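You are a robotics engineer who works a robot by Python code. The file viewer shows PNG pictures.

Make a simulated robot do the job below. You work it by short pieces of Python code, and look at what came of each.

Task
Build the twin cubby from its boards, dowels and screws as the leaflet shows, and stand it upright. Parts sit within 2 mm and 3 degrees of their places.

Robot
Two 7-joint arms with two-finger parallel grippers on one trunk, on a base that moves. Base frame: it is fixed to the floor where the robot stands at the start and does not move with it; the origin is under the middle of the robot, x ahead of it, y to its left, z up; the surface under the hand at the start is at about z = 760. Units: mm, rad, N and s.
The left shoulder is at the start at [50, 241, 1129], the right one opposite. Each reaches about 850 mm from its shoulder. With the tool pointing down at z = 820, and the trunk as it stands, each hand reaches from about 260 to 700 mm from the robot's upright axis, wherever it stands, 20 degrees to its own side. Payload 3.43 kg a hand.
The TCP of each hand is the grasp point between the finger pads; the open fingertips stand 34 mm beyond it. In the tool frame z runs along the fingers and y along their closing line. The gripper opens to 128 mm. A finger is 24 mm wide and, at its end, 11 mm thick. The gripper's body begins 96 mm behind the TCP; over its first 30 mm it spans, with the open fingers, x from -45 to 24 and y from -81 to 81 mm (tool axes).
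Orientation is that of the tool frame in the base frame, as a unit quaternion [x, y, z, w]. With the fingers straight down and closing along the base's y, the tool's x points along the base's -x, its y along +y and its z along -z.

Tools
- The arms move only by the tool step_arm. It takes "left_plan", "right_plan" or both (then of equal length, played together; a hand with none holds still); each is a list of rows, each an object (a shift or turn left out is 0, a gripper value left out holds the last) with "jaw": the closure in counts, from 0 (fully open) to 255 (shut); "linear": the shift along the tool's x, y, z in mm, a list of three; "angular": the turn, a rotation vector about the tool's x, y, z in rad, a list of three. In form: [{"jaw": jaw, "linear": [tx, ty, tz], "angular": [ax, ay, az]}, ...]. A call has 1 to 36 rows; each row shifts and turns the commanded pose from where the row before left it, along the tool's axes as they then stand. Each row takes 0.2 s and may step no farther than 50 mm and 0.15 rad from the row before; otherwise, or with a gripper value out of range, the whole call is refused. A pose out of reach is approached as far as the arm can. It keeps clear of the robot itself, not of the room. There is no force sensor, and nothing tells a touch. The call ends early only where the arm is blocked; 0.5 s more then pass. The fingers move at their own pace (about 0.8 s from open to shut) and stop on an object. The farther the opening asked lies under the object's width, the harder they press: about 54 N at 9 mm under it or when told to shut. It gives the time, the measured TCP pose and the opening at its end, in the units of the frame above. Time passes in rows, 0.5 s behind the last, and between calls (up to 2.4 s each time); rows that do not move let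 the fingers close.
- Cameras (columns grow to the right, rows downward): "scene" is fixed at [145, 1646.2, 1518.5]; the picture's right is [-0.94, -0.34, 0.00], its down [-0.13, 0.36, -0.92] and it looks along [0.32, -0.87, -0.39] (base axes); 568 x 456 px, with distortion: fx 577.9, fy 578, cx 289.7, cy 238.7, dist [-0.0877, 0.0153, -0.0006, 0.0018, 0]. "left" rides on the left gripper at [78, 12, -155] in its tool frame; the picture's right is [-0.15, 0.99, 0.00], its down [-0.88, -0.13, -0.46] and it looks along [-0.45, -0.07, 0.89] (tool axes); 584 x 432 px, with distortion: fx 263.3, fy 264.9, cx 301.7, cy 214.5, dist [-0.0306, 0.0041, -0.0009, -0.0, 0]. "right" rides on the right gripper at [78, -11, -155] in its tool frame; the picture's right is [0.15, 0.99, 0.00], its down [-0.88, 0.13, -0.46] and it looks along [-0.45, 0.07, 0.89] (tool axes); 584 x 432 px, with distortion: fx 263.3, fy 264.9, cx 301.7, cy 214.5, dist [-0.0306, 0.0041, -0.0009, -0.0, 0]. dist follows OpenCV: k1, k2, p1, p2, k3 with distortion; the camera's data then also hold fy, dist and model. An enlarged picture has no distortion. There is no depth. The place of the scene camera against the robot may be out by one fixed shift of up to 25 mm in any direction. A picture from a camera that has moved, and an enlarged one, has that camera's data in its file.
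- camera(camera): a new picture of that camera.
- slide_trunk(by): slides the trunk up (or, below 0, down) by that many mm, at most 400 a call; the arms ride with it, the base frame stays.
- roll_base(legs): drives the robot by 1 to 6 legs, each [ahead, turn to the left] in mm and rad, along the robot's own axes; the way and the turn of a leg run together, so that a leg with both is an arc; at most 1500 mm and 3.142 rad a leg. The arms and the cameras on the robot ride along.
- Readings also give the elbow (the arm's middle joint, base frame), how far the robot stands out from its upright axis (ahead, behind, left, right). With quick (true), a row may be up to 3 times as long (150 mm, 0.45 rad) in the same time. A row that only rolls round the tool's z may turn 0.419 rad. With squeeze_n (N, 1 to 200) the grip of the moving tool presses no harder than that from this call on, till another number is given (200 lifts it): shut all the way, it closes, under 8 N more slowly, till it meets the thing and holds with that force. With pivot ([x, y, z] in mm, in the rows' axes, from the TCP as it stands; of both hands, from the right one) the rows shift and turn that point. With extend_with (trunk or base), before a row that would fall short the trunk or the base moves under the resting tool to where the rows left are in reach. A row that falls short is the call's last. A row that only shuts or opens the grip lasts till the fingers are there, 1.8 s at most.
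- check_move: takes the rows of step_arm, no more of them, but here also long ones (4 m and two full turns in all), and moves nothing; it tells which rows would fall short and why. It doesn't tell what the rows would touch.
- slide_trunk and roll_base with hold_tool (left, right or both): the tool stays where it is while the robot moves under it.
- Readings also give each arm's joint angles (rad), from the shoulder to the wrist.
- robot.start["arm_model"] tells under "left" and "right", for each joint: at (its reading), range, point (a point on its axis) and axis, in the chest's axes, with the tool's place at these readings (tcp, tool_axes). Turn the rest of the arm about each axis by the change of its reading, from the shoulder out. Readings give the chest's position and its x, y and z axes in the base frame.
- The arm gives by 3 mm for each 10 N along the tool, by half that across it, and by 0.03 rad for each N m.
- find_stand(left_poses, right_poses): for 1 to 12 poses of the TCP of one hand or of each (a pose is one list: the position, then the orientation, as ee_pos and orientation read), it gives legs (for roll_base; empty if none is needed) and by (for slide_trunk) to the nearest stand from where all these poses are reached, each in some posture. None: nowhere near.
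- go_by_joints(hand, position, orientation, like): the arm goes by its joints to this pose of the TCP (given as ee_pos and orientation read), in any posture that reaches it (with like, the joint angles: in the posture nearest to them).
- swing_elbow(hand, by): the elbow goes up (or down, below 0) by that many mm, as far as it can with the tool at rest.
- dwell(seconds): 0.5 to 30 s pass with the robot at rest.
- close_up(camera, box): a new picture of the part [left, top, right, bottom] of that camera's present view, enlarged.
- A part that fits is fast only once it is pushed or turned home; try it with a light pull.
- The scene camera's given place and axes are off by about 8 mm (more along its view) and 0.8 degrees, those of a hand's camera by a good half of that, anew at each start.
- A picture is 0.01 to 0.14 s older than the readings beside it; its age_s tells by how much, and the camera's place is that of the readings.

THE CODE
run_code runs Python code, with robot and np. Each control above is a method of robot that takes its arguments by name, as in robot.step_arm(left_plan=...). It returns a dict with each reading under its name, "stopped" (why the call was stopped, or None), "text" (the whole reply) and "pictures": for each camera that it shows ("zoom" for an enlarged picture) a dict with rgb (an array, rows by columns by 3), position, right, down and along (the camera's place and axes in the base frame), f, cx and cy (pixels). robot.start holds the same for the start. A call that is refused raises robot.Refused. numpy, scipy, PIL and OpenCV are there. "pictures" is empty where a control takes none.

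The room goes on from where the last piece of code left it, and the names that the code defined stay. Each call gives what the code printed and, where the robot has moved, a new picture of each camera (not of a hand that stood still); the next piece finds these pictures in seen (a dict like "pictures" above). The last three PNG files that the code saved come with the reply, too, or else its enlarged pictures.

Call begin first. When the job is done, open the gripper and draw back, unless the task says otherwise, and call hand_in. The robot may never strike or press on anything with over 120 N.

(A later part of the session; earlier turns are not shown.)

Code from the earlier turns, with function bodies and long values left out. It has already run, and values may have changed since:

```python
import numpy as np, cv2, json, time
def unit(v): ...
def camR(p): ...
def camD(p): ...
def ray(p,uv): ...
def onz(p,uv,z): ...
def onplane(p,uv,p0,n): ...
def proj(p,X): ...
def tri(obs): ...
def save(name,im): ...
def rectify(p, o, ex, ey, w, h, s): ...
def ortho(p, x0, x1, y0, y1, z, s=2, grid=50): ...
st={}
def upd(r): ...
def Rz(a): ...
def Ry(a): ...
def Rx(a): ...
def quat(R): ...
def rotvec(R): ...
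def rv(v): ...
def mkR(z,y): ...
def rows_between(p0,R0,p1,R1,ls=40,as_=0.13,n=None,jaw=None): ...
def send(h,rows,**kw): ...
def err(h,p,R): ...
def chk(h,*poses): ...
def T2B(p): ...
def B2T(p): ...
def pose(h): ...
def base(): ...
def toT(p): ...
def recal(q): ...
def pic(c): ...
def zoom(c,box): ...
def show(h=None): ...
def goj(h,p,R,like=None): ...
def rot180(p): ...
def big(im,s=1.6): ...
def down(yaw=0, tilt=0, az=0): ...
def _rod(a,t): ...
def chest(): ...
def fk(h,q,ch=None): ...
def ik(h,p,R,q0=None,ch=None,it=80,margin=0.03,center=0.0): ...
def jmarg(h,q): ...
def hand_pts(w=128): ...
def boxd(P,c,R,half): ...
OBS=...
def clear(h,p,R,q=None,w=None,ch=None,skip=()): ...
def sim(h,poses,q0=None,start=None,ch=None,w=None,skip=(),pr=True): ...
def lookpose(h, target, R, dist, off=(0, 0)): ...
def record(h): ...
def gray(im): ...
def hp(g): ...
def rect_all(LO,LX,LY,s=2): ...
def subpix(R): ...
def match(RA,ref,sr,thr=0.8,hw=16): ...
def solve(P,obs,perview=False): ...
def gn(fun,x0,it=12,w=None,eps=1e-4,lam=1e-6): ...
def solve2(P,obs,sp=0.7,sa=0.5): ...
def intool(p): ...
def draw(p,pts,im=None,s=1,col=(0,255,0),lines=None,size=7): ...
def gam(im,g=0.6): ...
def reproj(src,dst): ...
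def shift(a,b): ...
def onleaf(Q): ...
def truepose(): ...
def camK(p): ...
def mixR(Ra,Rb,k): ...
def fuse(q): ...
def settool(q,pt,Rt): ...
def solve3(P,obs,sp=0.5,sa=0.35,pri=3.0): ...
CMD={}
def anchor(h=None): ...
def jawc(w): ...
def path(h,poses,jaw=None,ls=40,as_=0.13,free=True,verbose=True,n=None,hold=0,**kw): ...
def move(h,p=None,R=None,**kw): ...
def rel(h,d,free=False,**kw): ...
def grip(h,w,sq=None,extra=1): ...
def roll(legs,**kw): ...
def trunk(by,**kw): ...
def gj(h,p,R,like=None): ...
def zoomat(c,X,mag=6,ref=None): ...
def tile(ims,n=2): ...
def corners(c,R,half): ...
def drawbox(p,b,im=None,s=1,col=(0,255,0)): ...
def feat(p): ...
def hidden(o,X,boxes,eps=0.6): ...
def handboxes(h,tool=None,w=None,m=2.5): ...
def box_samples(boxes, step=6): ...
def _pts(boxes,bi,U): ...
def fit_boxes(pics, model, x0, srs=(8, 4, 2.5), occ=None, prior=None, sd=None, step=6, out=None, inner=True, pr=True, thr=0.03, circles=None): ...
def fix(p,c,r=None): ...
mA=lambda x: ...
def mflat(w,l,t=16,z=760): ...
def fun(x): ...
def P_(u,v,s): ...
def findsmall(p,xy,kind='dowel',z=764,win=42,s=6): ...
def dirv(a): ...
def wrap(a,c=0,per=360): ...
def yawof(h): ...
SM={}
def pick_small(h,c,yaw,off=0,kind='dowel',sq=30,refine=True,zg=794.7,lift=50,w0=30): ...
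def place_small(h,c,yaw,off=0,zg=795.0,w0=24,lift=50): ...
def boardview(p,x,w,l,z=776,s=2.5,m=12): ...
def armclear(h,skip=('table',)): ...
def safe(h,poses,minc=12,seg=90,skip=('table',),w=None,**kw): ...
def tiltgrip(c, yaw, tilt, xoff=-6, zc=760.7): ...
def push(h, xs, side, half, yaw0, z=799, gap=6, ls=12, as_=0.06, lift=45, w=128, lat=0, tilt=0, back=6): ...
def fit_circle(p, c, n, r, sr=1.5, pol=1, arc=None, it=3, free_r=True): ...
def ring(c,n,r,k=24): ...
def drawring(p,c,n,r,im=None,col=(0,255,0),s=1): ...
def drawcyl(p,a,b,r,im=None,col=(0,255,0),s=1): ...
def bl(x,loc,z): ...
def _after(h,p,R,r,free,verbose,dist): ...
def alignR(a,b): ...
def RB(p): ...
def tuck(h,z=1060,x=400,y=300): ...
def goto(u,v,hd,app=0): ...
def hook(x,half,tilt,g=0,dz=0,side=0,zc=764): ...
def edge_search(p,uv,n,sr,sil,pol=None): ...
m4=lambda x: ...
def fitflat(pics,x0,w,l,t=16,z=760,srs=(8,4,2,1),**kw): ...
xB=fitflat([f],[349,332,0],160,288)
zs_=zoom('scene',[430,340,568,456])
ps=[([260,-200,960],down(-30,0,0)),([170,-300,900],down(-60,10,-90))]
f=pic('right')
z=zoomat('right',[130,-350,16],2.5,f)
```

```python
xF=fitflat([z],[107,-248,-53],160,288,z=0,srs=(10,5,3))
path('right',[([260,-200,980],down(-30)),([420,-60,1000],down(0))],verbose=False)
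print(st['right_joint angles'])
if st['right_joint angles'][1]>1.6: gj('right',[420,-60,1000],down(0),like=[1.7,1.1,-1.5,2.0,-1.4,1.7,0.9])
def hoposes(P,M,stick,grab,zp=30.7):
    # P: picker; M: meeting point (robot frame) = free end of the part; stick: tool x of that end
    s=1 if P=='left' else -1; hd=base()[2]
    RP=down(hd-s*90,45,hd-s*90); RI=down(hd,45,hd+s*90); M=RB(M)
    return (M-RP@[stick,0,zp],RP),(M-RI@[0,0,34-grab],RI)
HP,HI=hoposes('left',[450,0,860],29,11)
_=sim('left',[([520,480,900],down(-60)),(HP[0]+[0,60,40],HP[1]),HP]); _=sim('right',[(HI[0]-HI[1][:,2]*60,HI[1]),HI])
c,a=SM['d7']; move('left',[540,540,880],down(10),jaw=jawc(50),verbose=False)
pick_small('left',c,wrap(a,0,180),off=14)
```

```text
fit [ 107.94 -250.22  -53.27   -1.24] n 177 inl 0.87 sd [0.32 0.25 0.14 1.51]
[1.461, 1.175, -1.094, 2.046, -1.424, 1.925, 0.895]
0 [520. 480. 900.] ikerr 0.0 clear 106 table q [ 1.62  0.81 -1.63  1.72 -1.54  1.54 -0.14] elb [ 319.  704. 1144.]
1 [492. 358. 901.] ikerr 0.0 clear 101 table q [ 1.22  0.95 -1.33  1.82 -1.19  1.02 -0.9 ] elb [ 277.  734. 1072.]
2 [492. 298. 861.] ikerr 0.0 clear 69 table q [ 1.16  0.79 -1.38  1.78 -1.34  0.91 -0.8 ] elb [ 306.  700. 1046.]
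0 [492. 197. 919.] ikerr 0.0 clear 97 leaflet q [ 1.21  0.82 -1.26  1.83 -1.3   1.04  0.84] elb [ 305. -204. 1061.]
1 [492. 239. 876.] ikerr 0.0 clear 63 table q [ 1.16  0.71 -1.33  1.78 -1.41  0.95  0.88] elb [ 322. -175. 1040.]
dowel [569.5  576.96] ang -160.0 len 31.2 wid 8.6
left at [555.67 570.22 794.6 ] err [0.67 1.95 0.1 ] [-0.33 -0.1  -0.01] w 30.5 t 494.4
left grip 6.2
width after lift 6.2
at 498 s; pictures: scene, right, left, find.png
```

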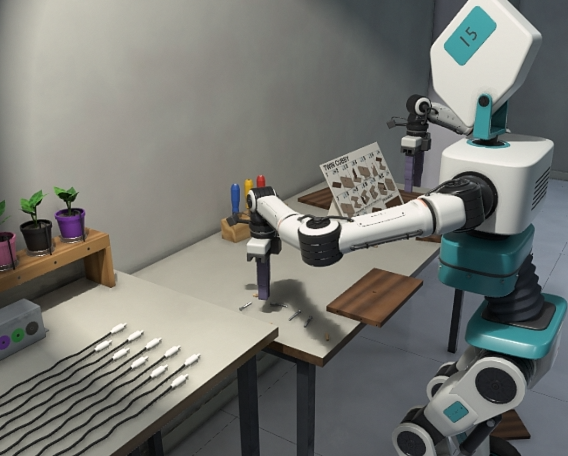

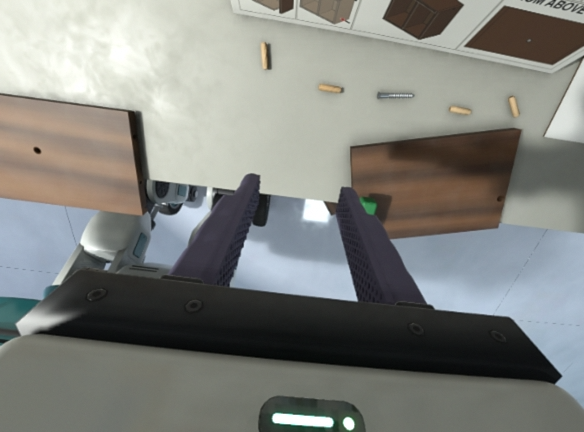

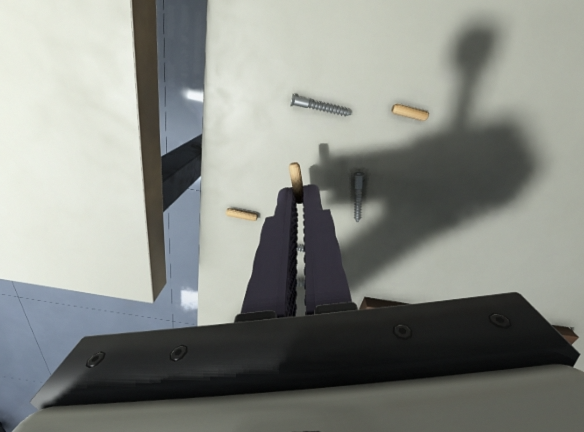

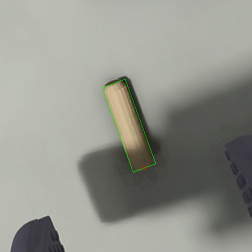

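```python
path('left',[([520,480,900],down(-50)),(HP[0]+[0,40,30],HP[1]),HP])
grip('right',26,200,1)
path('right',[(HI[0]-HI[1][:,2]*120,HI[1]),(HI[0]-HI[1][:,2]*35,HI[1])])
def hview(P,I,a,b,r,mag=5):
    pP,RP=CMD[P]; A=pP+RP@a; B=pP+RP@b
    z1=zoomat(P,B,mag); z2=zoomat(I,B,mag)
    return z1,z2,tile([drawcyl(z1,A,B,r,gam(z1['rgb'],0.8)),drawcyl(z2,A,B,r,gam(z2['rgb'],0.8))])
z1,z2,im=hview('left','right',[-1,0,30.7],[29,0,30.7],4); save('a.png',im)
```

```text
left at [491.78 297.38 860.8 ] err [0.34 0.26 0.4 ] [-0.08 -0.11 -0.01] w 6.2 t 502.2
right grip 26.0
right at [493.19 213.33 900.9 ] err [-0.93  1.09  0.11] [0.23 0.07 0.1 ] w 26.0 t 505.7
at 506 s; pictures: scene, right, left, a.png
```

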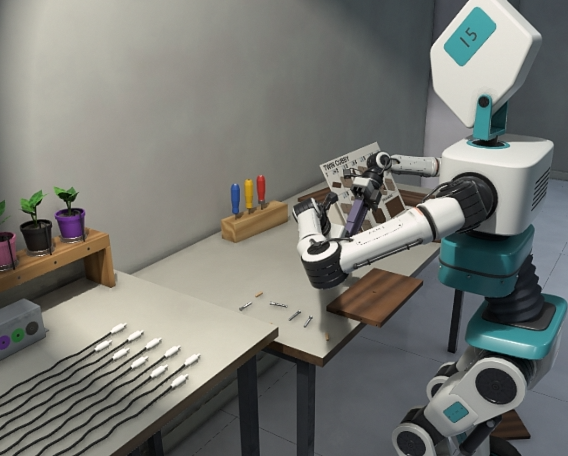

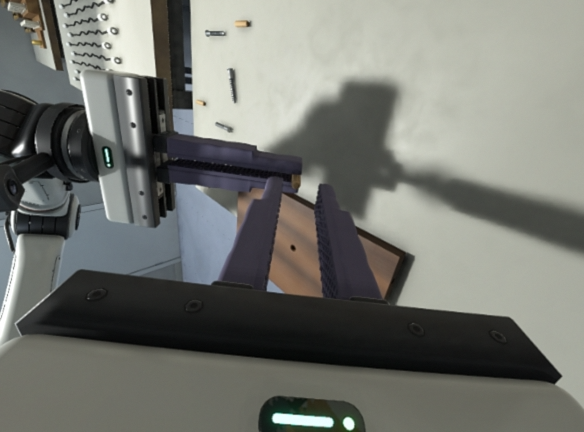

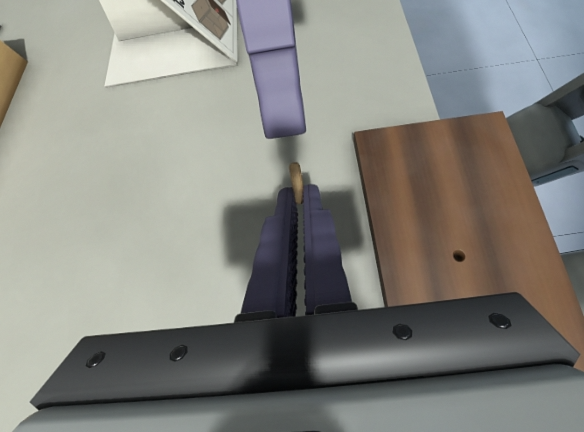

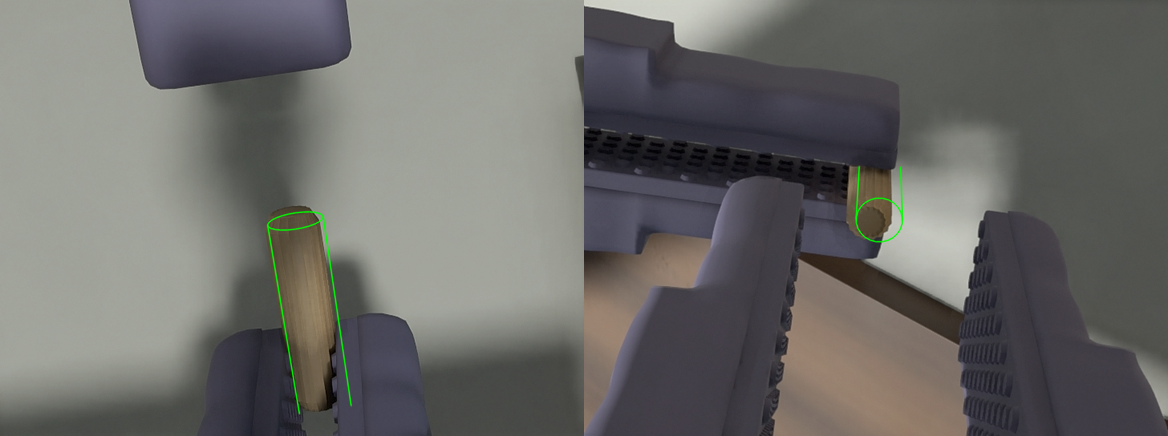

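```python
HP,HI=hoposes('left',[450,0,860],29.5,11,zp=29.5)
pP,RP=CMD['left']; endp=pP+RP@[29.5,0,29.4]; RI=HI[1]; pI=endp-RI@[0,0,34-11]
move('right',pI,RI,ls=10)
grip('right',0,35,3); grip('left',26,extra=2)
z0=zoomat('left',endp,5)
move('left',pP-RP[:,0]*28,RP,ls=12)
tipw=CMD['right'][0]+RI@[0,0,53]
z1=zoomat('left',tipw,6); z2=zoomat('right',tipw,6)
pI,RI=z2['tool']; A=pI+RI@[0,0,23]; B=pI+RI@[0,0,52]
save('a.png',tile([drawcyl(z1,A,B,4,gam(z1['rgb'],0.8)),drawcyl(z2,A,B,4,gam(z2['rgb'],0.8))]))
```

```text
right at [493.35 241.03 877.2 ] err [-1.4  -1.5  -0.03] [0.28 0.18 0.16] w 26.0 t 506.9
right grip 6.3
left grip 26.3
left at [493.07 319.07 841.9 ] err [-1.28 -1.82 -0.8 ] [ 0.15  0.12 -0.14] w 26.3 t 510.7
at 511 s; pictures: scene, right, left, a.png
```

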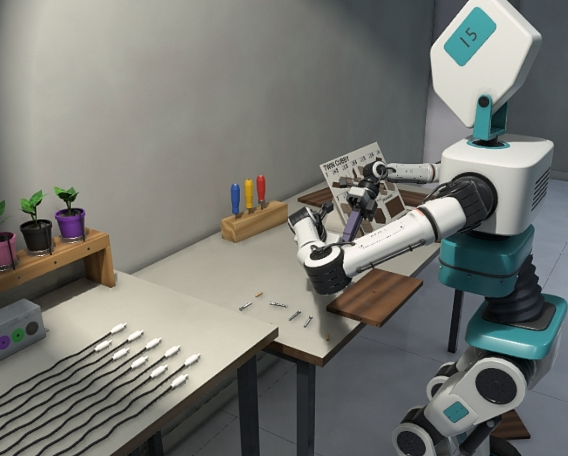

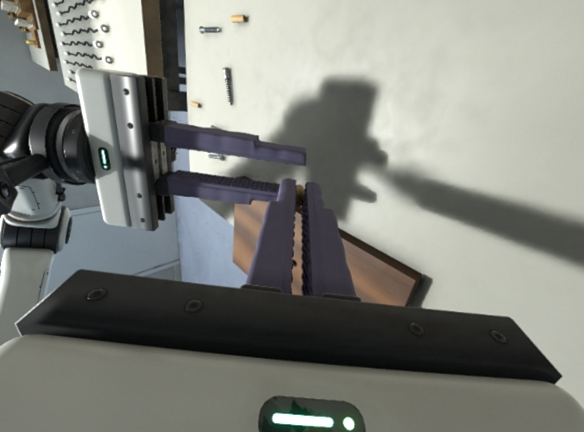

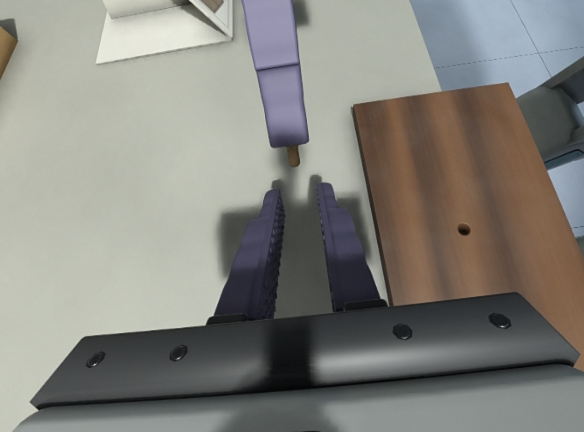

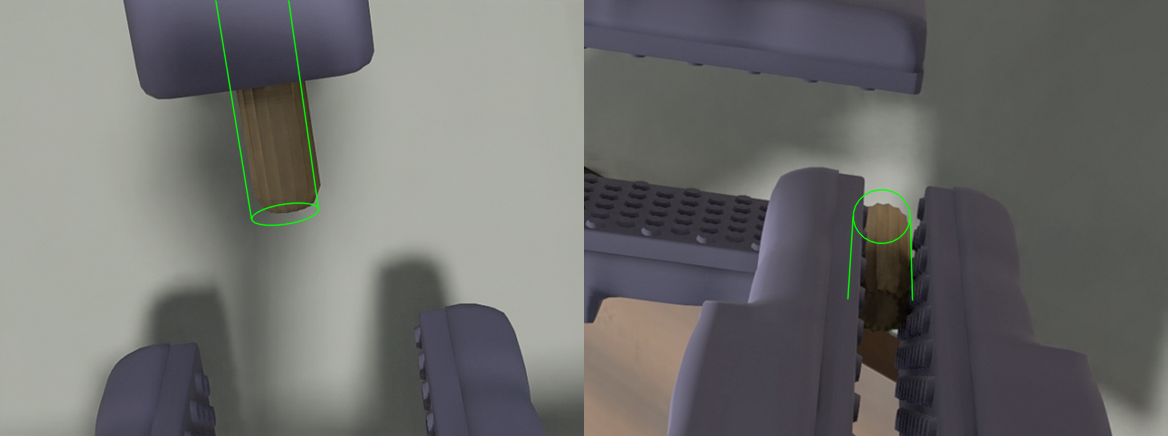

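```python
lib15 = r'''
def fit_convex(pics,model,x0,sd,srs=(2.5,1.2,0.6),wts=None,out=None,mode='red',keep=None,pr=True,stepmm=0.7):
    x=np.array(x0,float); xp=x.copy(); sd=np.array(sd,float)
    for sr in srs:
        V=model(x); M=[]
        for k,p in enumerate(pics):
            uv=proj(p,V); hull=cv2.convexHull(uv.astype(np.float32),returnPoints=False).ravel(); c=uv[hull].mean(0)
            sc=p['f']/np.linalg.norm(V.mean(0)-p['position']); I=[];J=[];T=[]
            for i,j in zip(hull,np.roll(hull,-1)):
                L=np.linalg.norm(uv[j]-uv[i]); n=max(1,int(L/(stepmm*sc)))
                if L<0.5: continue
                for t in (np.arange(n)+0.5)/n: I.append(i);J.append(j);T.append(t)
            I=np.array(I);J=np.array(J);T=np.array(T)[:,None]; X=V[I]*(1-T)+V[J]*T; u=proj(p,X)
            t=uv[J]-uv[I]; t/=np.linalg.norm(t,axis=1,keepdims=True); n=np.c_[t[:,1],-t[:,0]]; n*=np.sign((n*(u-c)).sum(1))[:,None]
            H,W=p['rgb'].shape[:2]; ok=(u[:,0]>5)&(u[:,0]<W-5)&(u[:,1]>5)&(u[:,1]<H-5)&~hidden(p['position'],X,p.get('occ',[]),0)
            if keep is not None: ok&=keep(k,X,n)
            if ok.sum()==0: continue
            d,q=edge_search(p,u[ok],n[ok],max(2,sr*sc),np.full(ok.sum(),mode=='red')); g=q>0.03; idx=np.where(ok)[0][g]
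            M.append((p,I[idx],J[idx],T[idx],u[idx]+n[idx]*d[g,None],n[idx],(1 if wts is None else wts[k])/sc/0.15))
        def fun(x):
            V=model(x); return np.r_[np.concatenate([((proj(p,V[I]*(1-T)+V[J]*T)-m)*n).sum(1)*w for p,I,J,T,m,n,w in M]),(x-xp)/sd]
        def wf(r):
            k=len(r)-len(x); s=max(1.0,2*np.median(abs(r[:k]))); return np.r_[1/(1+(r[:k]/s)**2)**2,np.ones(len(x))]
        x,r,C=gn(fun,x,w=wf,eps=1e-3)
    r=r[:-len(x)]
    if pr: print('cfit',x,'n',[len(m[1]) for m in M],'inl %.2f'%(abs(r)<2).mean())
    ims=[];k=0
    for p,I,J,T,m,n,w in M:
        im=gam(p['rgb'],0.75); uv=proj(p,model(x)); hull=cv2.convexHull(uv.astype(np.float32))
        for u,e in zip(m,r[k:k+len(m)]): cv2.circle(im,tuple(np.round(u).astype(int).tolist()),1,(0,255,0) if abs(e)<2 else (255,0,0),-1)
        k+=len(m); c=np.clip(uv.mean(0).astype(int),[140,140],[im.shape[1]-140,im.shape[0]-140]); ims.append(im[c[1]-140:c[1]+140,c[0]-140:c[0]+140])
    if out: save(out,tile(ims,len(ims)))
    return x,ims
def dowel_pts(tip,ax,L=30):
    ax=unit(ax); tip=np.array(tip,float)
    return np.r_[ring(tip,ax,2.7),ring(tip-ax*1.5,ax,4),ring(tip-ax*(L-1.5),ax,4),ring(tip-ax*L,ax,2.7)]
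def held_dowel(I,zP,zI,x0=0,z0=52):
    pI,RI=zI['tool']
    def model(x):
        return dowel_pts([x[0],0,x[1]],[np.sin(np.radians(x[2])),0,np.cos(np.radians(x[2]))])@RI.T+pI
    a=dict(zP); b=dict(zI); a['occ']=[]; b['occ']=[]
    def keep(k,X,n):
        L=(X-pI)@RI
        return L[:,2]>(41 if k==0 else 46) if k==0 else (L[:,2]>46)&(abs(L[:,1])<(2.6 if x0<3 else 5))
    x,ims=fit_convex([a,b],model,[x0,z0,0],[3,3,3],keep=keep,wts=[0.6,1.5])
    return x,ims
'''
open('/workdir/lib15.py','w').write(lib15)
exec(lib15)
xd,ims=held_dowel('right',z1,z2,0,51); save('a.png',tile(ims))
HELD={'right':xd}
move('right',CMD['right'][0]-RI[:,2]*80,RI,verbose=False)
path('left',[([500,420,900],down(-90,20,-90)),([505,600,880],down(-90))],jaw=jawc(50),verbose=False)
c,a=SM['d6']; pick_small('left',c,wrap(a,-90,180),off=14)
```

```text
cfit [-0.71 51.07 -0.42] n [42, 6] inl 0.88
dowel [509.26 620.67] ang 90.0 len 31.3 wid 7.6
left at [508.88 634.76 796.3 ] err [ 0.39 -0.1  -1.6 ] [-0.25  0.05 -0.05] w 30.1 t 517.1
left grip 6.4
width after lift 6.4
at 520 s; pictures: scene, right, left, a.png, find.png
```

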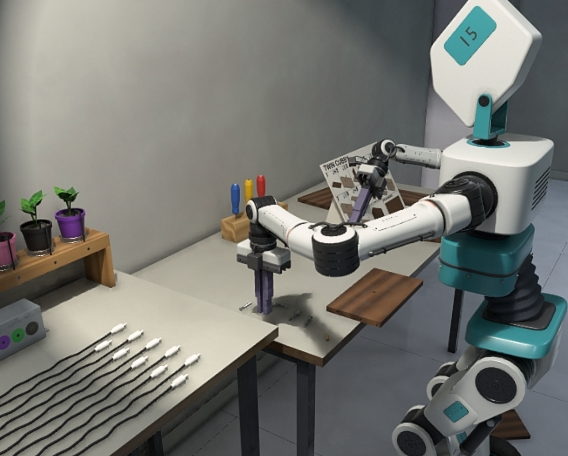

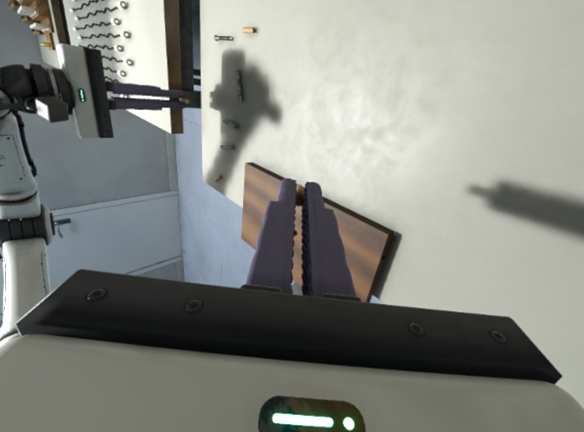

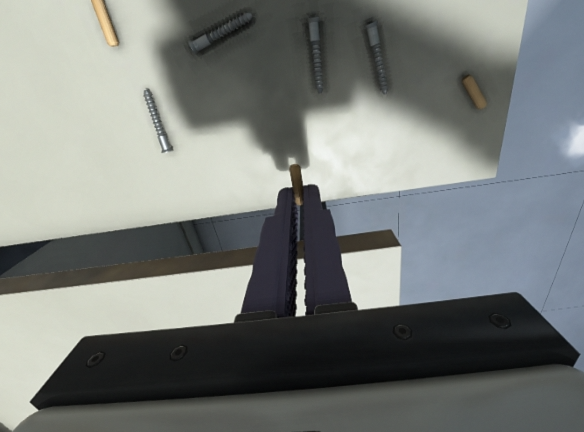

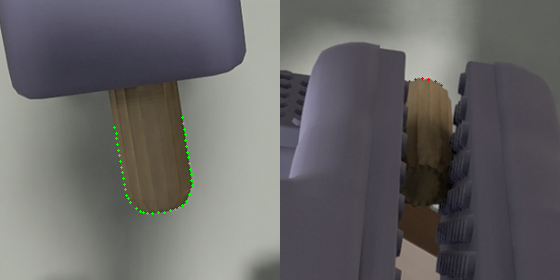

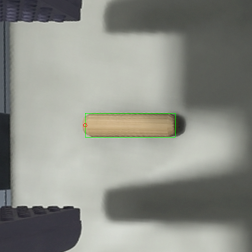

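```python
path('left',[([500,600,950],down(-60))],verbose=False); tuck('left',1060); tuck('right',1060)
roll([[-250,0]])
goto(-275,-70,60); show()
b=base()
for q0 in ([0.3,0.4,-0.3,1.0,0,0.6,0],[0.3,0.4,0,1.0,0,-0.6,0],[0,0.3,-1.5,0.8,-1.5,0.4,0]):
    for yw in (60,-30):
        q,e,Pj=ik('right',RB([70,-420,520]),down(yw),q0,center=0.05); print(yw,q,round(e,1),Rz(-b[2])@(Pj[3]-[b[0],b[1],0]))
```

```text
base [-208.27  248.25    0.55] None
base [-206.27  250.1    76.75] None
base [-278.49  -66.96   76.87] None
base [-279.28  -63.45   60.31] None
left p [-345.33  432.09 1062.7 ] z [0.0, 0.003, -1.0] y [0.866, -0.5, -0.001] w 6.4 q [1.909, 1.073, -1.438, 1.883, -1.271, 1.923, 0.869] elb [-618.  364. 1189.]
right p [ 177.4   136.03 1059.3 ] z [-0.006, -0.002, -1.0] y [0.869, -0.495, -0.004] w 6.3 q [1.792, 1.054, -1.299, 1.876, -1.304, 1.974, 0.892] elb [ 264. -126. 1172.]
base [-279.28  -63.45   60.31] chest z 1130.2 out [502.0, 280.0, 569.0, 569.0]
60 [-0.58  1.24 -0.79  1.78 -2.8   0.51  1.04] 0.0 [  -1.6  -528.16 1027.24]
-30 [-0.53  1.26 -0.86  1.78  0.32 -0.5  -0.48] 0.0 [   4.59 -529.55 1028.26]
60 [-0.1   1.31 -1.39  1.78  0.17 -0.47 -1.76] 0.0 [  43.51 -534.44 1032.77]
-30 [-0.72  1.18 -0.6   1.78  0.41 -0.54 -0.67] 0.0 [ -22.61 -522.16 1023.19]
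60 [-0.56  1.25 -0.83  1.78 -2.81  0.51  1.07] 0.0 [   1.57 -528.89 1027.77]
-30 [-0.94  0.91 -0.16  1.78 -2.58  0.68  1.99] 0.0 [ -95.37 -481.39  999.47]
at 540 s; pictures: scene, right, left
```

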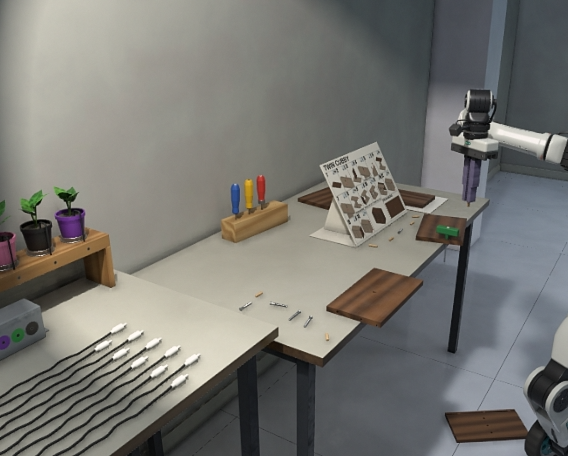

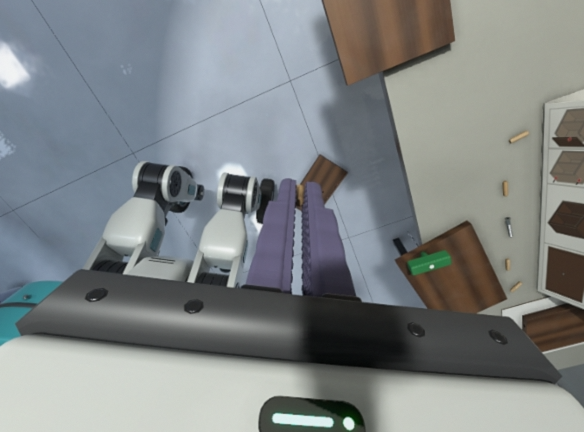

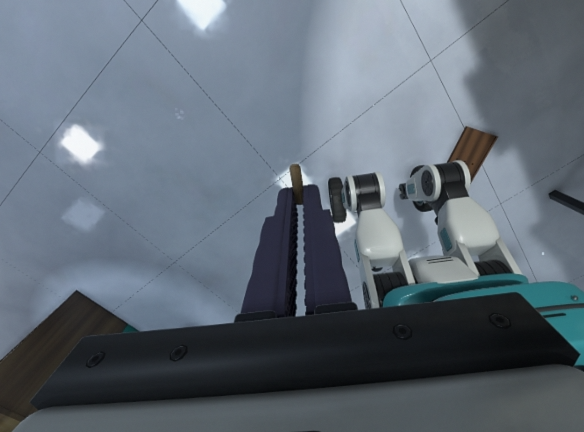

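```python
OBS['side1']=([374.6,-261.7,768],Rz(13.8),[80,120,8]); OBS['key']=([322,-159,750],np.eye(3),[40,14,68]); OBS['B']=([349,322,768],np.eye(3),[80,144,8])
hd=base()[2]
ps=[(RB([360,-320,850]),down(hd)),(RB([280,-370,650]),down(hd-10)),(RB([170,-400,520]),down(hd-20)),(RB([70,-410,470]),down(hd-30))]
res=sim('right',ps); print(chk('right',*ps))
safe('right',ps,minc=25,skip=())
b=base(); print('elbow in robot frame',Rz(-b[2])@(B2T(st['right_elbow'])-[b[0],b[1],0]))
```

```text
0 [177.  91. 850.] ikerr 0.0 clear 119 B q [ 1.39  1.3  -1.53  2.16 -1.68  1.49  0.86] elb [ 258. -198. 1113.]
1 [181.  -3. 650.] ikerr 0.0 clear 59 table q [ 0.74  1.35 -1.55  2.01 -2.15  0.96  1.02] elb [ 241. -236. 1067.]
2 [ 152. -114.  520.] ikerr 0.0 clear 52 key q [ 0.18  1.23 -1.4   1.74 -2.53  0.61  1.34] elb [ 214. -260. 1012.]
3 [ 112. -206.  470.] ikerr 0.0 clear 51 key q [-0.37  1.1  -0.99  1.58 -2.81  0.47  1.55] elb [ 164. -313.  982.]
every row is in reach
right [ 112.01 -207.05  469.3 ] clear (np.float64(68.78896475970434), 'key') elbow [ 174. -301.  984.] q [-0.257, 1.134, -1.161, 1.583, -2.876, 0.452, 1.684]
elbow in robot frame [  18.44 -511.5   984.3 ]
at 549 s; pictures: scene, right
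```

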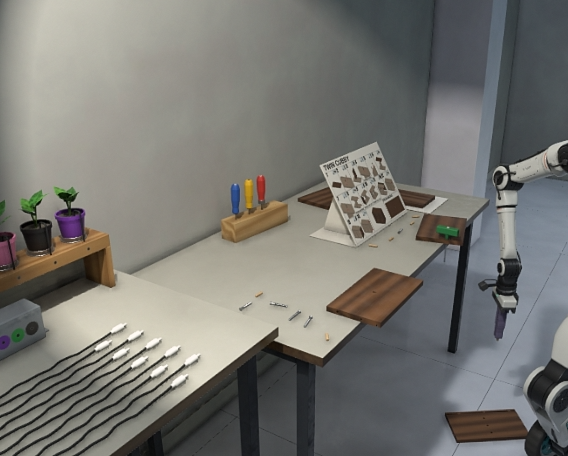

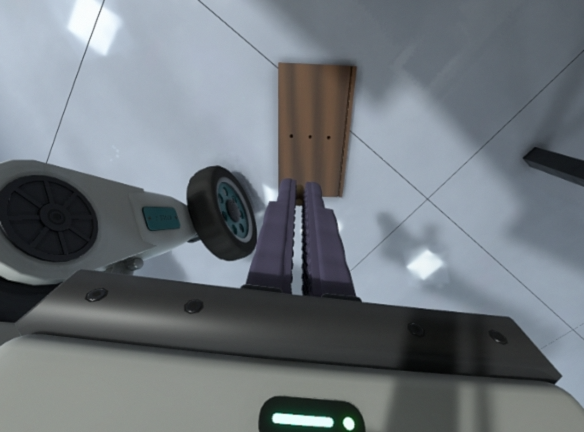

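```python
p,R=CMD['right']
q,e,Pj=ik('right',p,R,[-0.6,0.9,-0.6,1.58,0.4,-0.55,-1.3]); print(q,e,Pj[3])
r=gj('right',p,R,like=q); show()
trunk(-150); print(armclear('right',()))
trunk(-135); print(armclear('right',())); show()
```

```text
[-0.48  1.07 -0.84  1.59  0.38 -0.49 -1.71] 0.0044885164852562455 [ 151.85 -325.38  978.86]
Traceback (most recent call last):
  File "code82", line 4, in <module>
    r=gj('right',p,R,like=q); show()
Refused: it found no way there; nothing moved
at 549 s; pictures: scene
```

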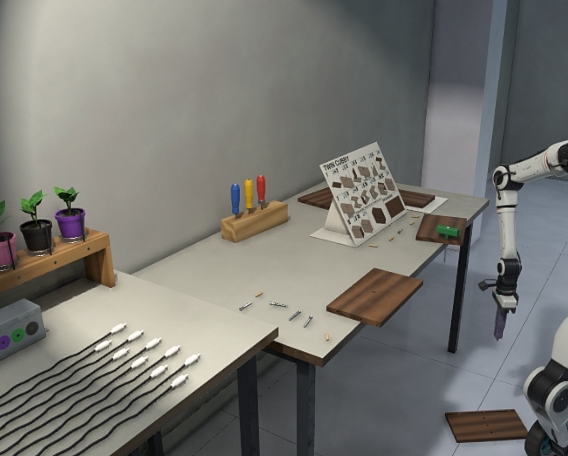

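```python
b=base(); HF=[bl(xF,(-48,0),16),bl(xF,(36,0),16)]
for back in (80,130,170):
    ch=(np.array([b[0],b[1],835])-back*dirv(b[2]),Rz(b[2]))
    for hle in HF:
        q,e,Pj=ik('right',hle+[0,0,45],down(30),[0.3,0.7,-1.3,1.0,-2.2,0.5,1.2],ch,center=0.05)
        print(back,Rz(-b[2])@(hle-ch[0]),q,round(e,1),'elbow',Rz(-b[2])@(Pj[3]-ch[0]))
```

```text
80 [ 128.82 -384.84 -819.  ] [-0.04  0.69 -1.16  0.94 -2.46  0.35  1.12] 0.0 elbow [  47.77 -424.03 -251.13]
80 [  95.22 -461.82 -819.  ] [ 0.26  0.72 -2.06  0.74 -1.78 -0.07  1.1 ] 0.1 elbow [ 105.16 -431.91 -238.92]
130 [ 178.82 -384.84 -819.  ] [ 0.13  0.66 -1.31  0.86 -2.25  0.37  1.03] 0.0 elbow [  87.29 -416.96 -253.41]
130 [ 145.22 -461.82 -819.  ] [ 0.12  0.71 -1.41  0.67 -1.49  0.22  0.32] 0.0 elbow [  82.75 -428.29 -245.81]
170 [ 218.82 -384.84 -819.  ] [ 0.24  0.62 -1.4   0.75 -2.05  0.38  0.89] 0.0 elbow [ 115.98 -404.13 -256.13]
170 [ 185.22 -461.82 -819.  ] [ 0.17  0.65 -1.32  0.57 -1.48  0.32  0.22] 0.0 elbow [  99.27 -413.08 -254.03]
at 549 s; pictures: none, as the robot has not moved
```

```python
roll([[-150,0]])
safe('right',[([80,-215,470],down(30))],minc=25,skip=())
trunk(-150); print(armclear('right',()))
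trunk(-140); print(armclear('right',())); show()
f=pic('right'); z=zoomat('right',bl(xF,(0,0),16),1.6,f); xF=fitflat([z],xF,160,288,z=0,srs=(4,2,1),out='a.png')
```

```text
base [-357.34 -193.66   60.25] None
right [  80.3  -215.03  468.8 ] clear (np.float64(100.02361623137011), 'key') elbow [ 117. -375.  959.] q [0.108, 1.038, -1.251, 1.506, -2.461, 0.627, 1.347]
chest 982.1 None
(np.float64(143.88545051311127), 'arm-side1')
chest 841.4 None
(np.float64(165.37202946430887), 'arm-side1')
left p [-421.28  302.93  771.  ] z [0.003, 0.002, -1.0] y [0.868, -0.497, 0.002] w 6.4 q [1.908, 1.075, -1.44, 1.883, -1.274, 1.922, 0.869] elb [-692.  235.  898.]
right p [  79.79 -215.47  179.9 ] z [0.003, 0.003, -1.0] y [0.495, -0.869, -0.001] w 6.3 q [0.106, 1.035, -1.253, 1.501, -2.464, 0.62, 1.349] elb [ 115. -376.  668.]
base [-357.36 -193.57   60.25] chest z 841.4 out [500.0, 280.0, 569.0, 563.0]
fit [ 107.47 -250.98  -53.52   -0.02] n 82 inl 0.99 sd [0.66 0.54 0.09 0.45]
at 558 s; pictures: scene, right, left, a.png
```

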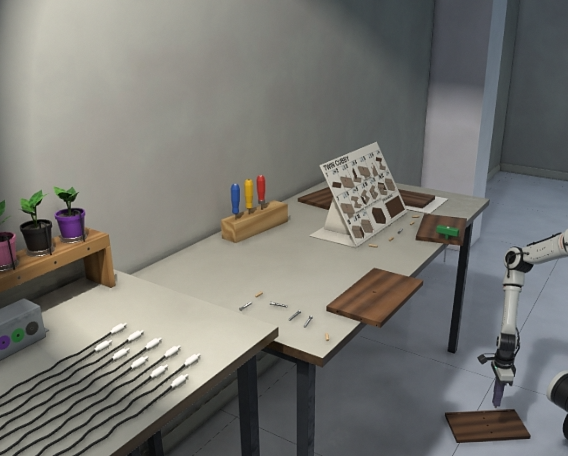

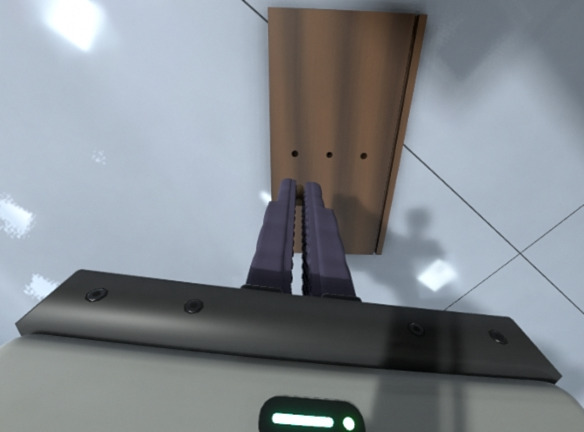

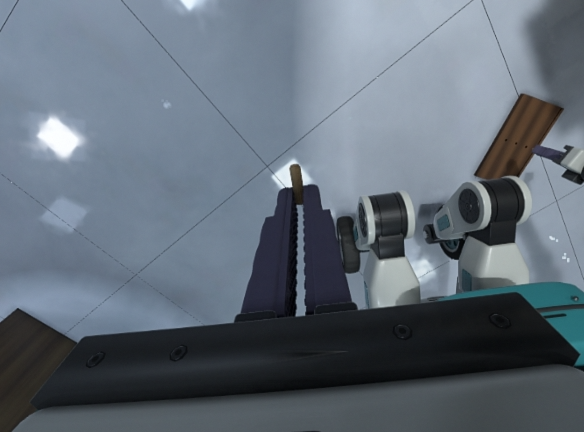

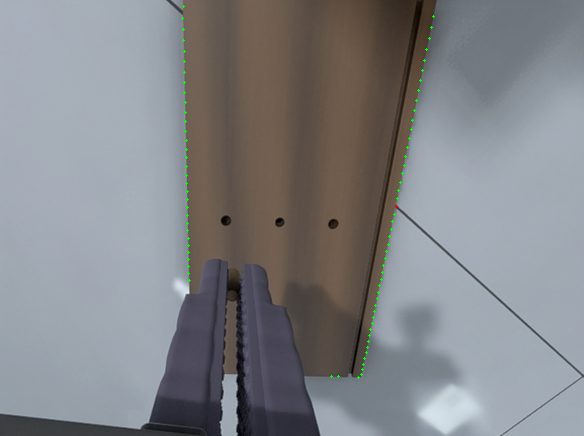

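```python
yw=xF[2]+90; Rd=down(yw); HF=[bl(xF,(-48,0),16),bl(xF,(-6,0),16),bl(xF,(36,0),16)]
move('right',HF[1]-Rd[:,0]*15+[0,0,105],Rd,ls=15); upd(robot.dwell(seconds=1))
f=pic('right'); zz=zoomat('right',HF[1],1.9,f); xF=fitflat([zz],xF,160,288,z=0,srs=(2,1))
ims=[]
for k,hle in enumerate(HF):
    z=zoomat('right',hle,6,f); c,r,q=fit_circle(z,hle,[0,0,1],4,3); HF[k]=c
    print(Rz(-xF[2])@(c-[xF[0],xF[1],0]),r,q); ims.append(drawring(z,c,[0,0,1],r,gam(z['rgb'],0.7))[118:318,192:392])
g=bl(xF,(70,0),16); z=zoomat('right',g,6,f); o=bl(xF,(55,10),16); R=Rz(xF[2])
gi=gam(rectify(z,o,R[:,0],-R[:,1],30,20,10),0.6)
save('a.png',np.hstack(ims+[gi])); show('right')
```

```text
right at [  91.4  -254.51  120.5 ] err [ 0.45 -0.56  0.5 ] [-0.21 -0.1  -0.08] w 6.3 t 559.6
fit [ 107.27 -250.74  -53.46   -0.12] n 72 inl 1.00 sd [72.29 53.55  0.09  0.3 ]
[-50.15  -0.02  16.  ] 4.153533287093973 1.0
[-8.18 -0.05 16.  ] 3.819243275776965 1.0
[33.89 -0.03 16.  ] 4.108385939640631 1.0
right p [  91.47 -254.39  120.7 ] z [0.001, 0.003, -1.0] y [0.596, -0.803, -0.002] w 6.3 q [0.105, 0.913, -1.339, 1.178, -2.351, 0.403, 1.091] elb [  94. -364.  637.]
at 561 s; pictures: scene, right, a.png
```

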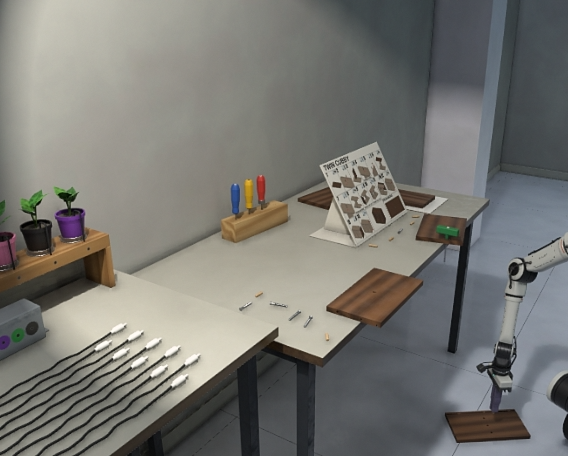

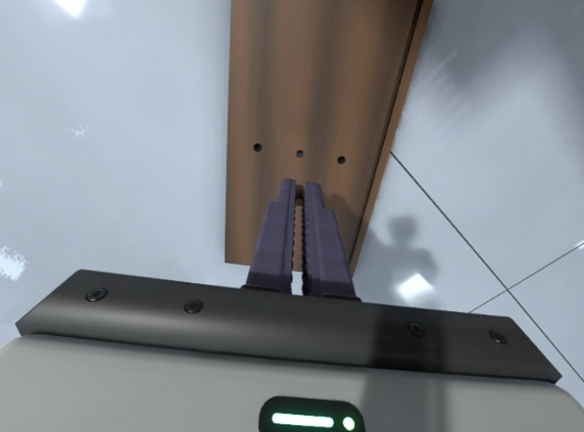

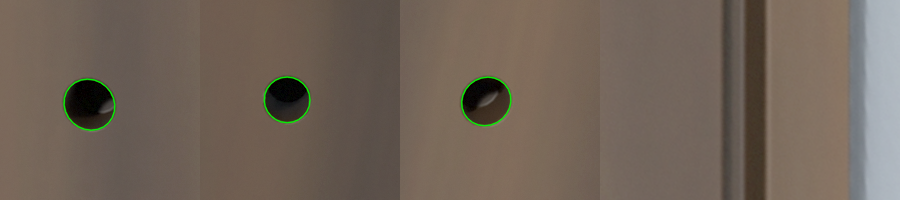

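```python
zt=intool(z2); q=onplane(zt,(301,203.5),[0,0,49.6],[0,0,1]); print('rim top in tool',q)
tipl=np.array([q[0]-4,q[1]*0.7,51.1]); print(tipl)
def hole_rel(h,hole,r=4.1,mag=6,n=(0,0,1),sr=2.5):
    z=zoomat(h,hole,mag); c,rr,q=fit_circle(z,hole,n,r,sr)
    p,R=z['tool']; print('hole',c,'r %.2f q %.2f'%(rr,q),'tool-cmd',p-CMD[h][0]); return c,z,q
hle=HF[2]
move('right',hle-Rd@tipl-Rd[:,0]*10+[0,0,28],Rd,ls=12); upd(robot.dwell(seconds=1))
c,z,q=hole_rel('right',hle)
off=z['tool'][0]-CMD['right'][0]; off[2]=0   # the picture's pose against the commanded one
tgt=c-off-Rd@tipl
move('right',tgt+[0,0,3],Rd,ls=10,free=False); upd(robot.dwell(seconds=1))
za=zoomat('right',c,8); zb=zoomat('scene',c+[0,0,10],10)
save('a.png',tile([gam(z['rgb'],0.7),gam(za['rgb'],0.6),gam(zb['rgb'],0.7)[:436]],3))
```

```text
rim top in tool [ 2.83  0.13 49.6 ]
[-1.17  0.09 51.1 ]
right at [ 122.4  -283.04   96.1 ] err [-2.13 -0.12 -1.  ] [0.01 0.26 0.03] w 6.3 t 561.8
hole [ 127.83 -277.74   16.  ] r 4.12 q 1.00 tool-cmd [ 0.15 -0.07  0.14]
right at [ 128.49 -277.36   70.  ] err [0.08 0.46 0.1 ] [ 0.15 -0.05 -0.2 ] w 6.3 t 563.9
at 565 s; pictures: scene, right, a.png
```

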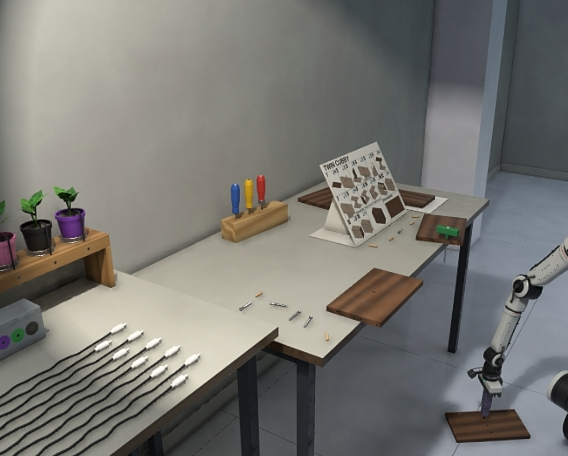

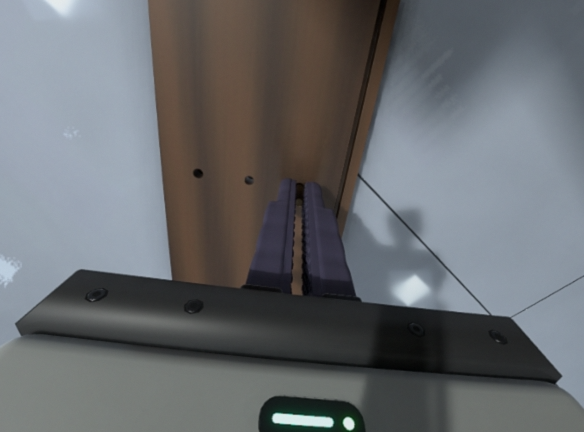

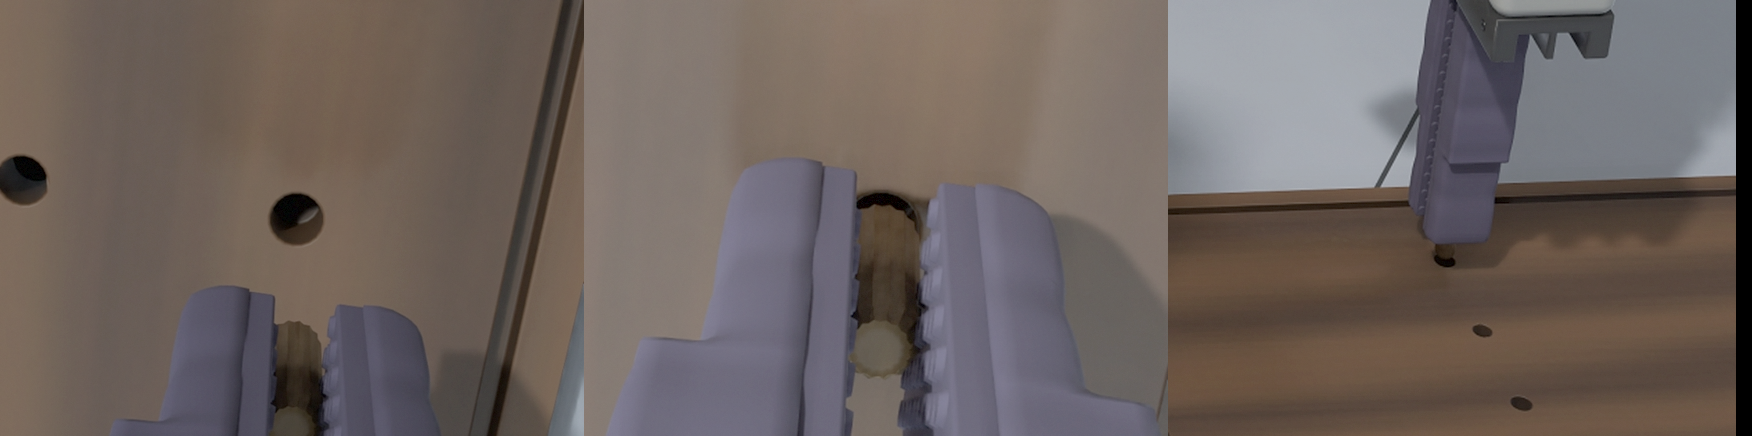

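```python
def press(h,steps,d=(0,0,-1),lim=9):
    d=unit(d); p0=CMD[h][0].copy(); tot=0
    for s in steps:
        tot+=s; move(h,p0+d*tot,None,free=False,verbose=False,ls=2.5) if False else None
        r=send(h,rows_between(*CMD[h],p0+d*tot,CMD[h][1],2.5)); CMD[h]=(p0+d*tot,CMD[h][1])
        e,a=err(h,*CMD[h]); lag=e@d; print('cmd %.1f got %.1f lag %.1f'%(tot,tot-lag,lag),'side',e-lag*d,'ang',a,'w',st[h+'_gripper_width'])
        if r.get('stopped'): anchor(h); return None
        if lag>lim: break
    return tot-lag,lag
press('right',[5,3,3,3,3,3],lim=6)
za=zoomat('right',c,8); zb=zoomat('scene',c+[0,0,10],10)
save('a.png',tile([gam(za['rgb'],0.6),gam(zb['rgb'],0.7)[:436]],2))
```

```text
cmd 5.0 got 4.8 lag 0.2 side [0.17 0.9  0.  ] ang [ 0.15 -0.05 -0.08] w 6.3
cmd 8.0 got 7.7 lag 0.3 side [1.05 0.71 0.  ] ang [ 0.1  -0.21 -0.08] w 6.3
cmd 11.0 got 10.7 lag 0.3 side [-0.48  1.04  0.  ] ang [ 0.1  -0.21  0.03] w 6.3
cmd 14.0 got 10.8 lag 3.2 side [ 0.93 -0.05  0.  ] ang [ 0.25 -0.26  0.16] w 6.3
cmd 17.0 got 15.1 lag 1.9 side [-0.98 -0.64  0.  ] ang [ 0.04 -0.62  0.03] w 6.4
cmd 20.0 got 17.0 lag 3.0 side [-1.42 -0.54  0.  ] ang [ 0.1  -0.21 -0.08] w 6.4
at 570 s; pictures: scene, right, a.png
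```

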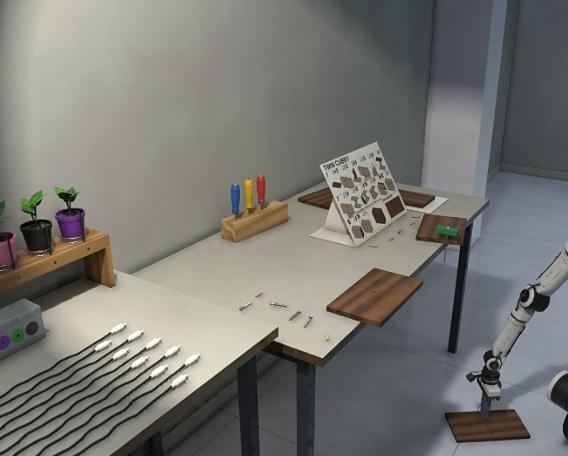

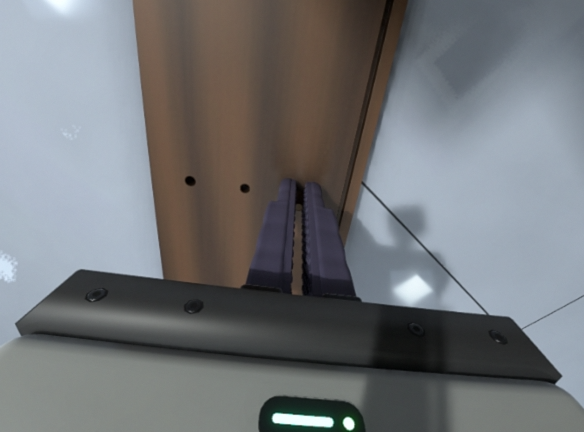

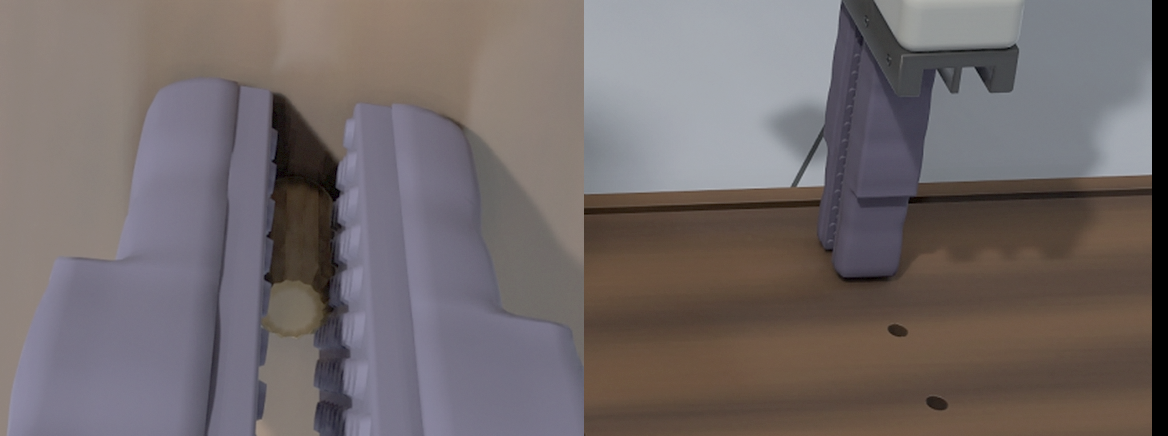

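```python
print('top in tool',onplane(intool(za),(295,309),[-1.1,0,0],[1,0,0]),za['tool'][0])
rel('right',[0,0,3],verbose=False); grip('right',24,extra=2); rel('right',[0,0,35],ls=12,free=True)
move('right',CMD['right'][0]-Rd[:,0]*35,Rd,verbose=False)
za=zoomat('right',c+[0,0,10],6); zb=zoomat('scene',c+[0,0,10],12)
save('a.png',tile([drawcyl(za,c,c+[0,0,18],4,gam(za['rgb'],0.6)),gam(zb['rgb'],0.7)[:436]],2)); print(zb['f']/np.linalg.norm(zb['position']-c), unit(c-zb['position']))
```

```text
top in tool [-1.1   0.36 13.79] [ 129.26 -276.15   52.47]
right grip 24.4
right at [ 130.35 -276.16   87.6 ] err [-1.78 -0.74  0.5 ] [0.1  0.05 0.03] w 24.4 t 572.3
2.627794080120452 [ 0.16 -0.77 -0.61]
at 573 s; pictures: scene, right, a.png
```

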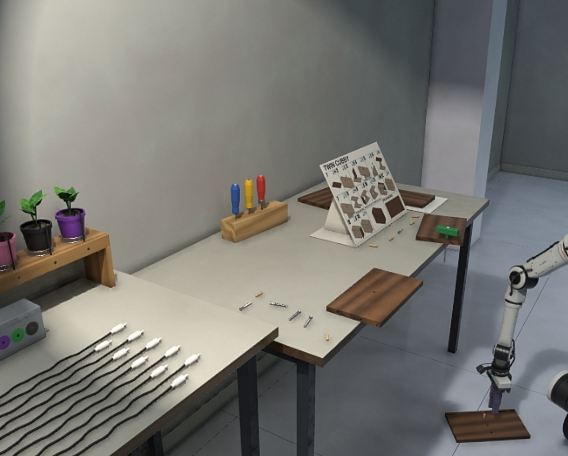

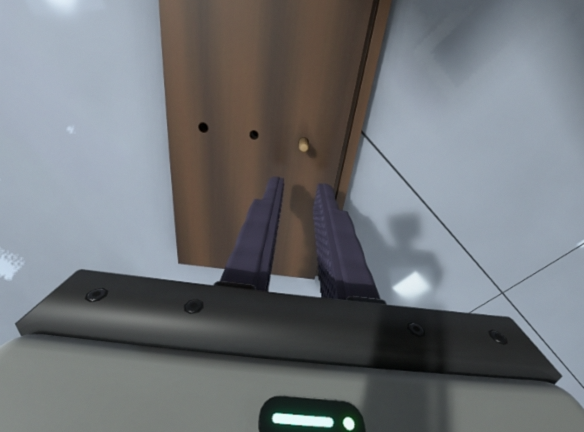

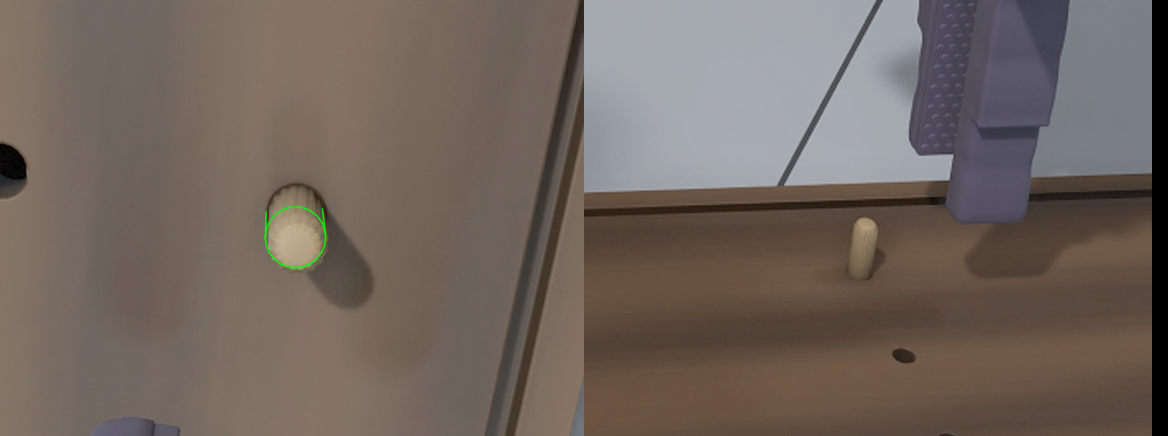

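```python
grip('right',0,200,1)
move('right',[c[0],c[1],16+23+34+8],Rd,ls=15); move('right',[c[0],c[1],16+23+34+2],Rd,ls=15)
print(pose('right')[0][2]-34-16)
press('right',[3,3,3,3,3,3],lim=11); print('stand-out',pose('right')[0][2]-34-16,st['chest position'])
zb=zoomat('scene',c+[0,0,10],12); save('a.png',gam(zb['rgb'],0.7))
```

```text
right grip 0.0
right at [ 128.39 -277.38   81.7 ] err [-0.56 -0.36 -0.7 ] [ 0.05 -0.1   0.16] w 0.0 t 575.1
right at [ 127.33 -277.65   74.6 ] err [ 0.51 -0.09  0.4 ] [ 0.05 -0.1   0.16] w 0.0 t 575.7
24.599999999999994
cmd 3.0 got 3.0 lag -0.0 side [-1.05 -0.85  0.  ] ang [-0.01  0.02  0.13] w 0.0
cmd 6.0 got 3.3 lag 2.7 side [-1.46 -1.27  0.  ] ang [ 0.14 -0.29 -0.  ] w 0.0
cmd 9.0 got 4.2 lag 4.8 side [-1.1   0.58  0.  ] ang [ 0.08 -0.44 -0.  ] w 0.0
cmd 12.0 got 6.0 lag 6.0 side [-0.11 -0.1   0.  ] ang [ 0.13 -0.55 -0.  ] w 0.0
cmd 15.0 got 6.2 lag 8.8 side [-0.32 -0.05  0.  ] ang [ 0.18 -0.91 -0.  ] w 0.0
cmd 18.0 got 6.2 lag 11.8 side [-0.54 -0.    0.  ] ang [ 0.12 -1.06 -0.  ] w 0.0
stand-out 18.700000000000003 [-394.4, -98.7, 838.4]
at 579 s; pictures: scene, right, a.png
```

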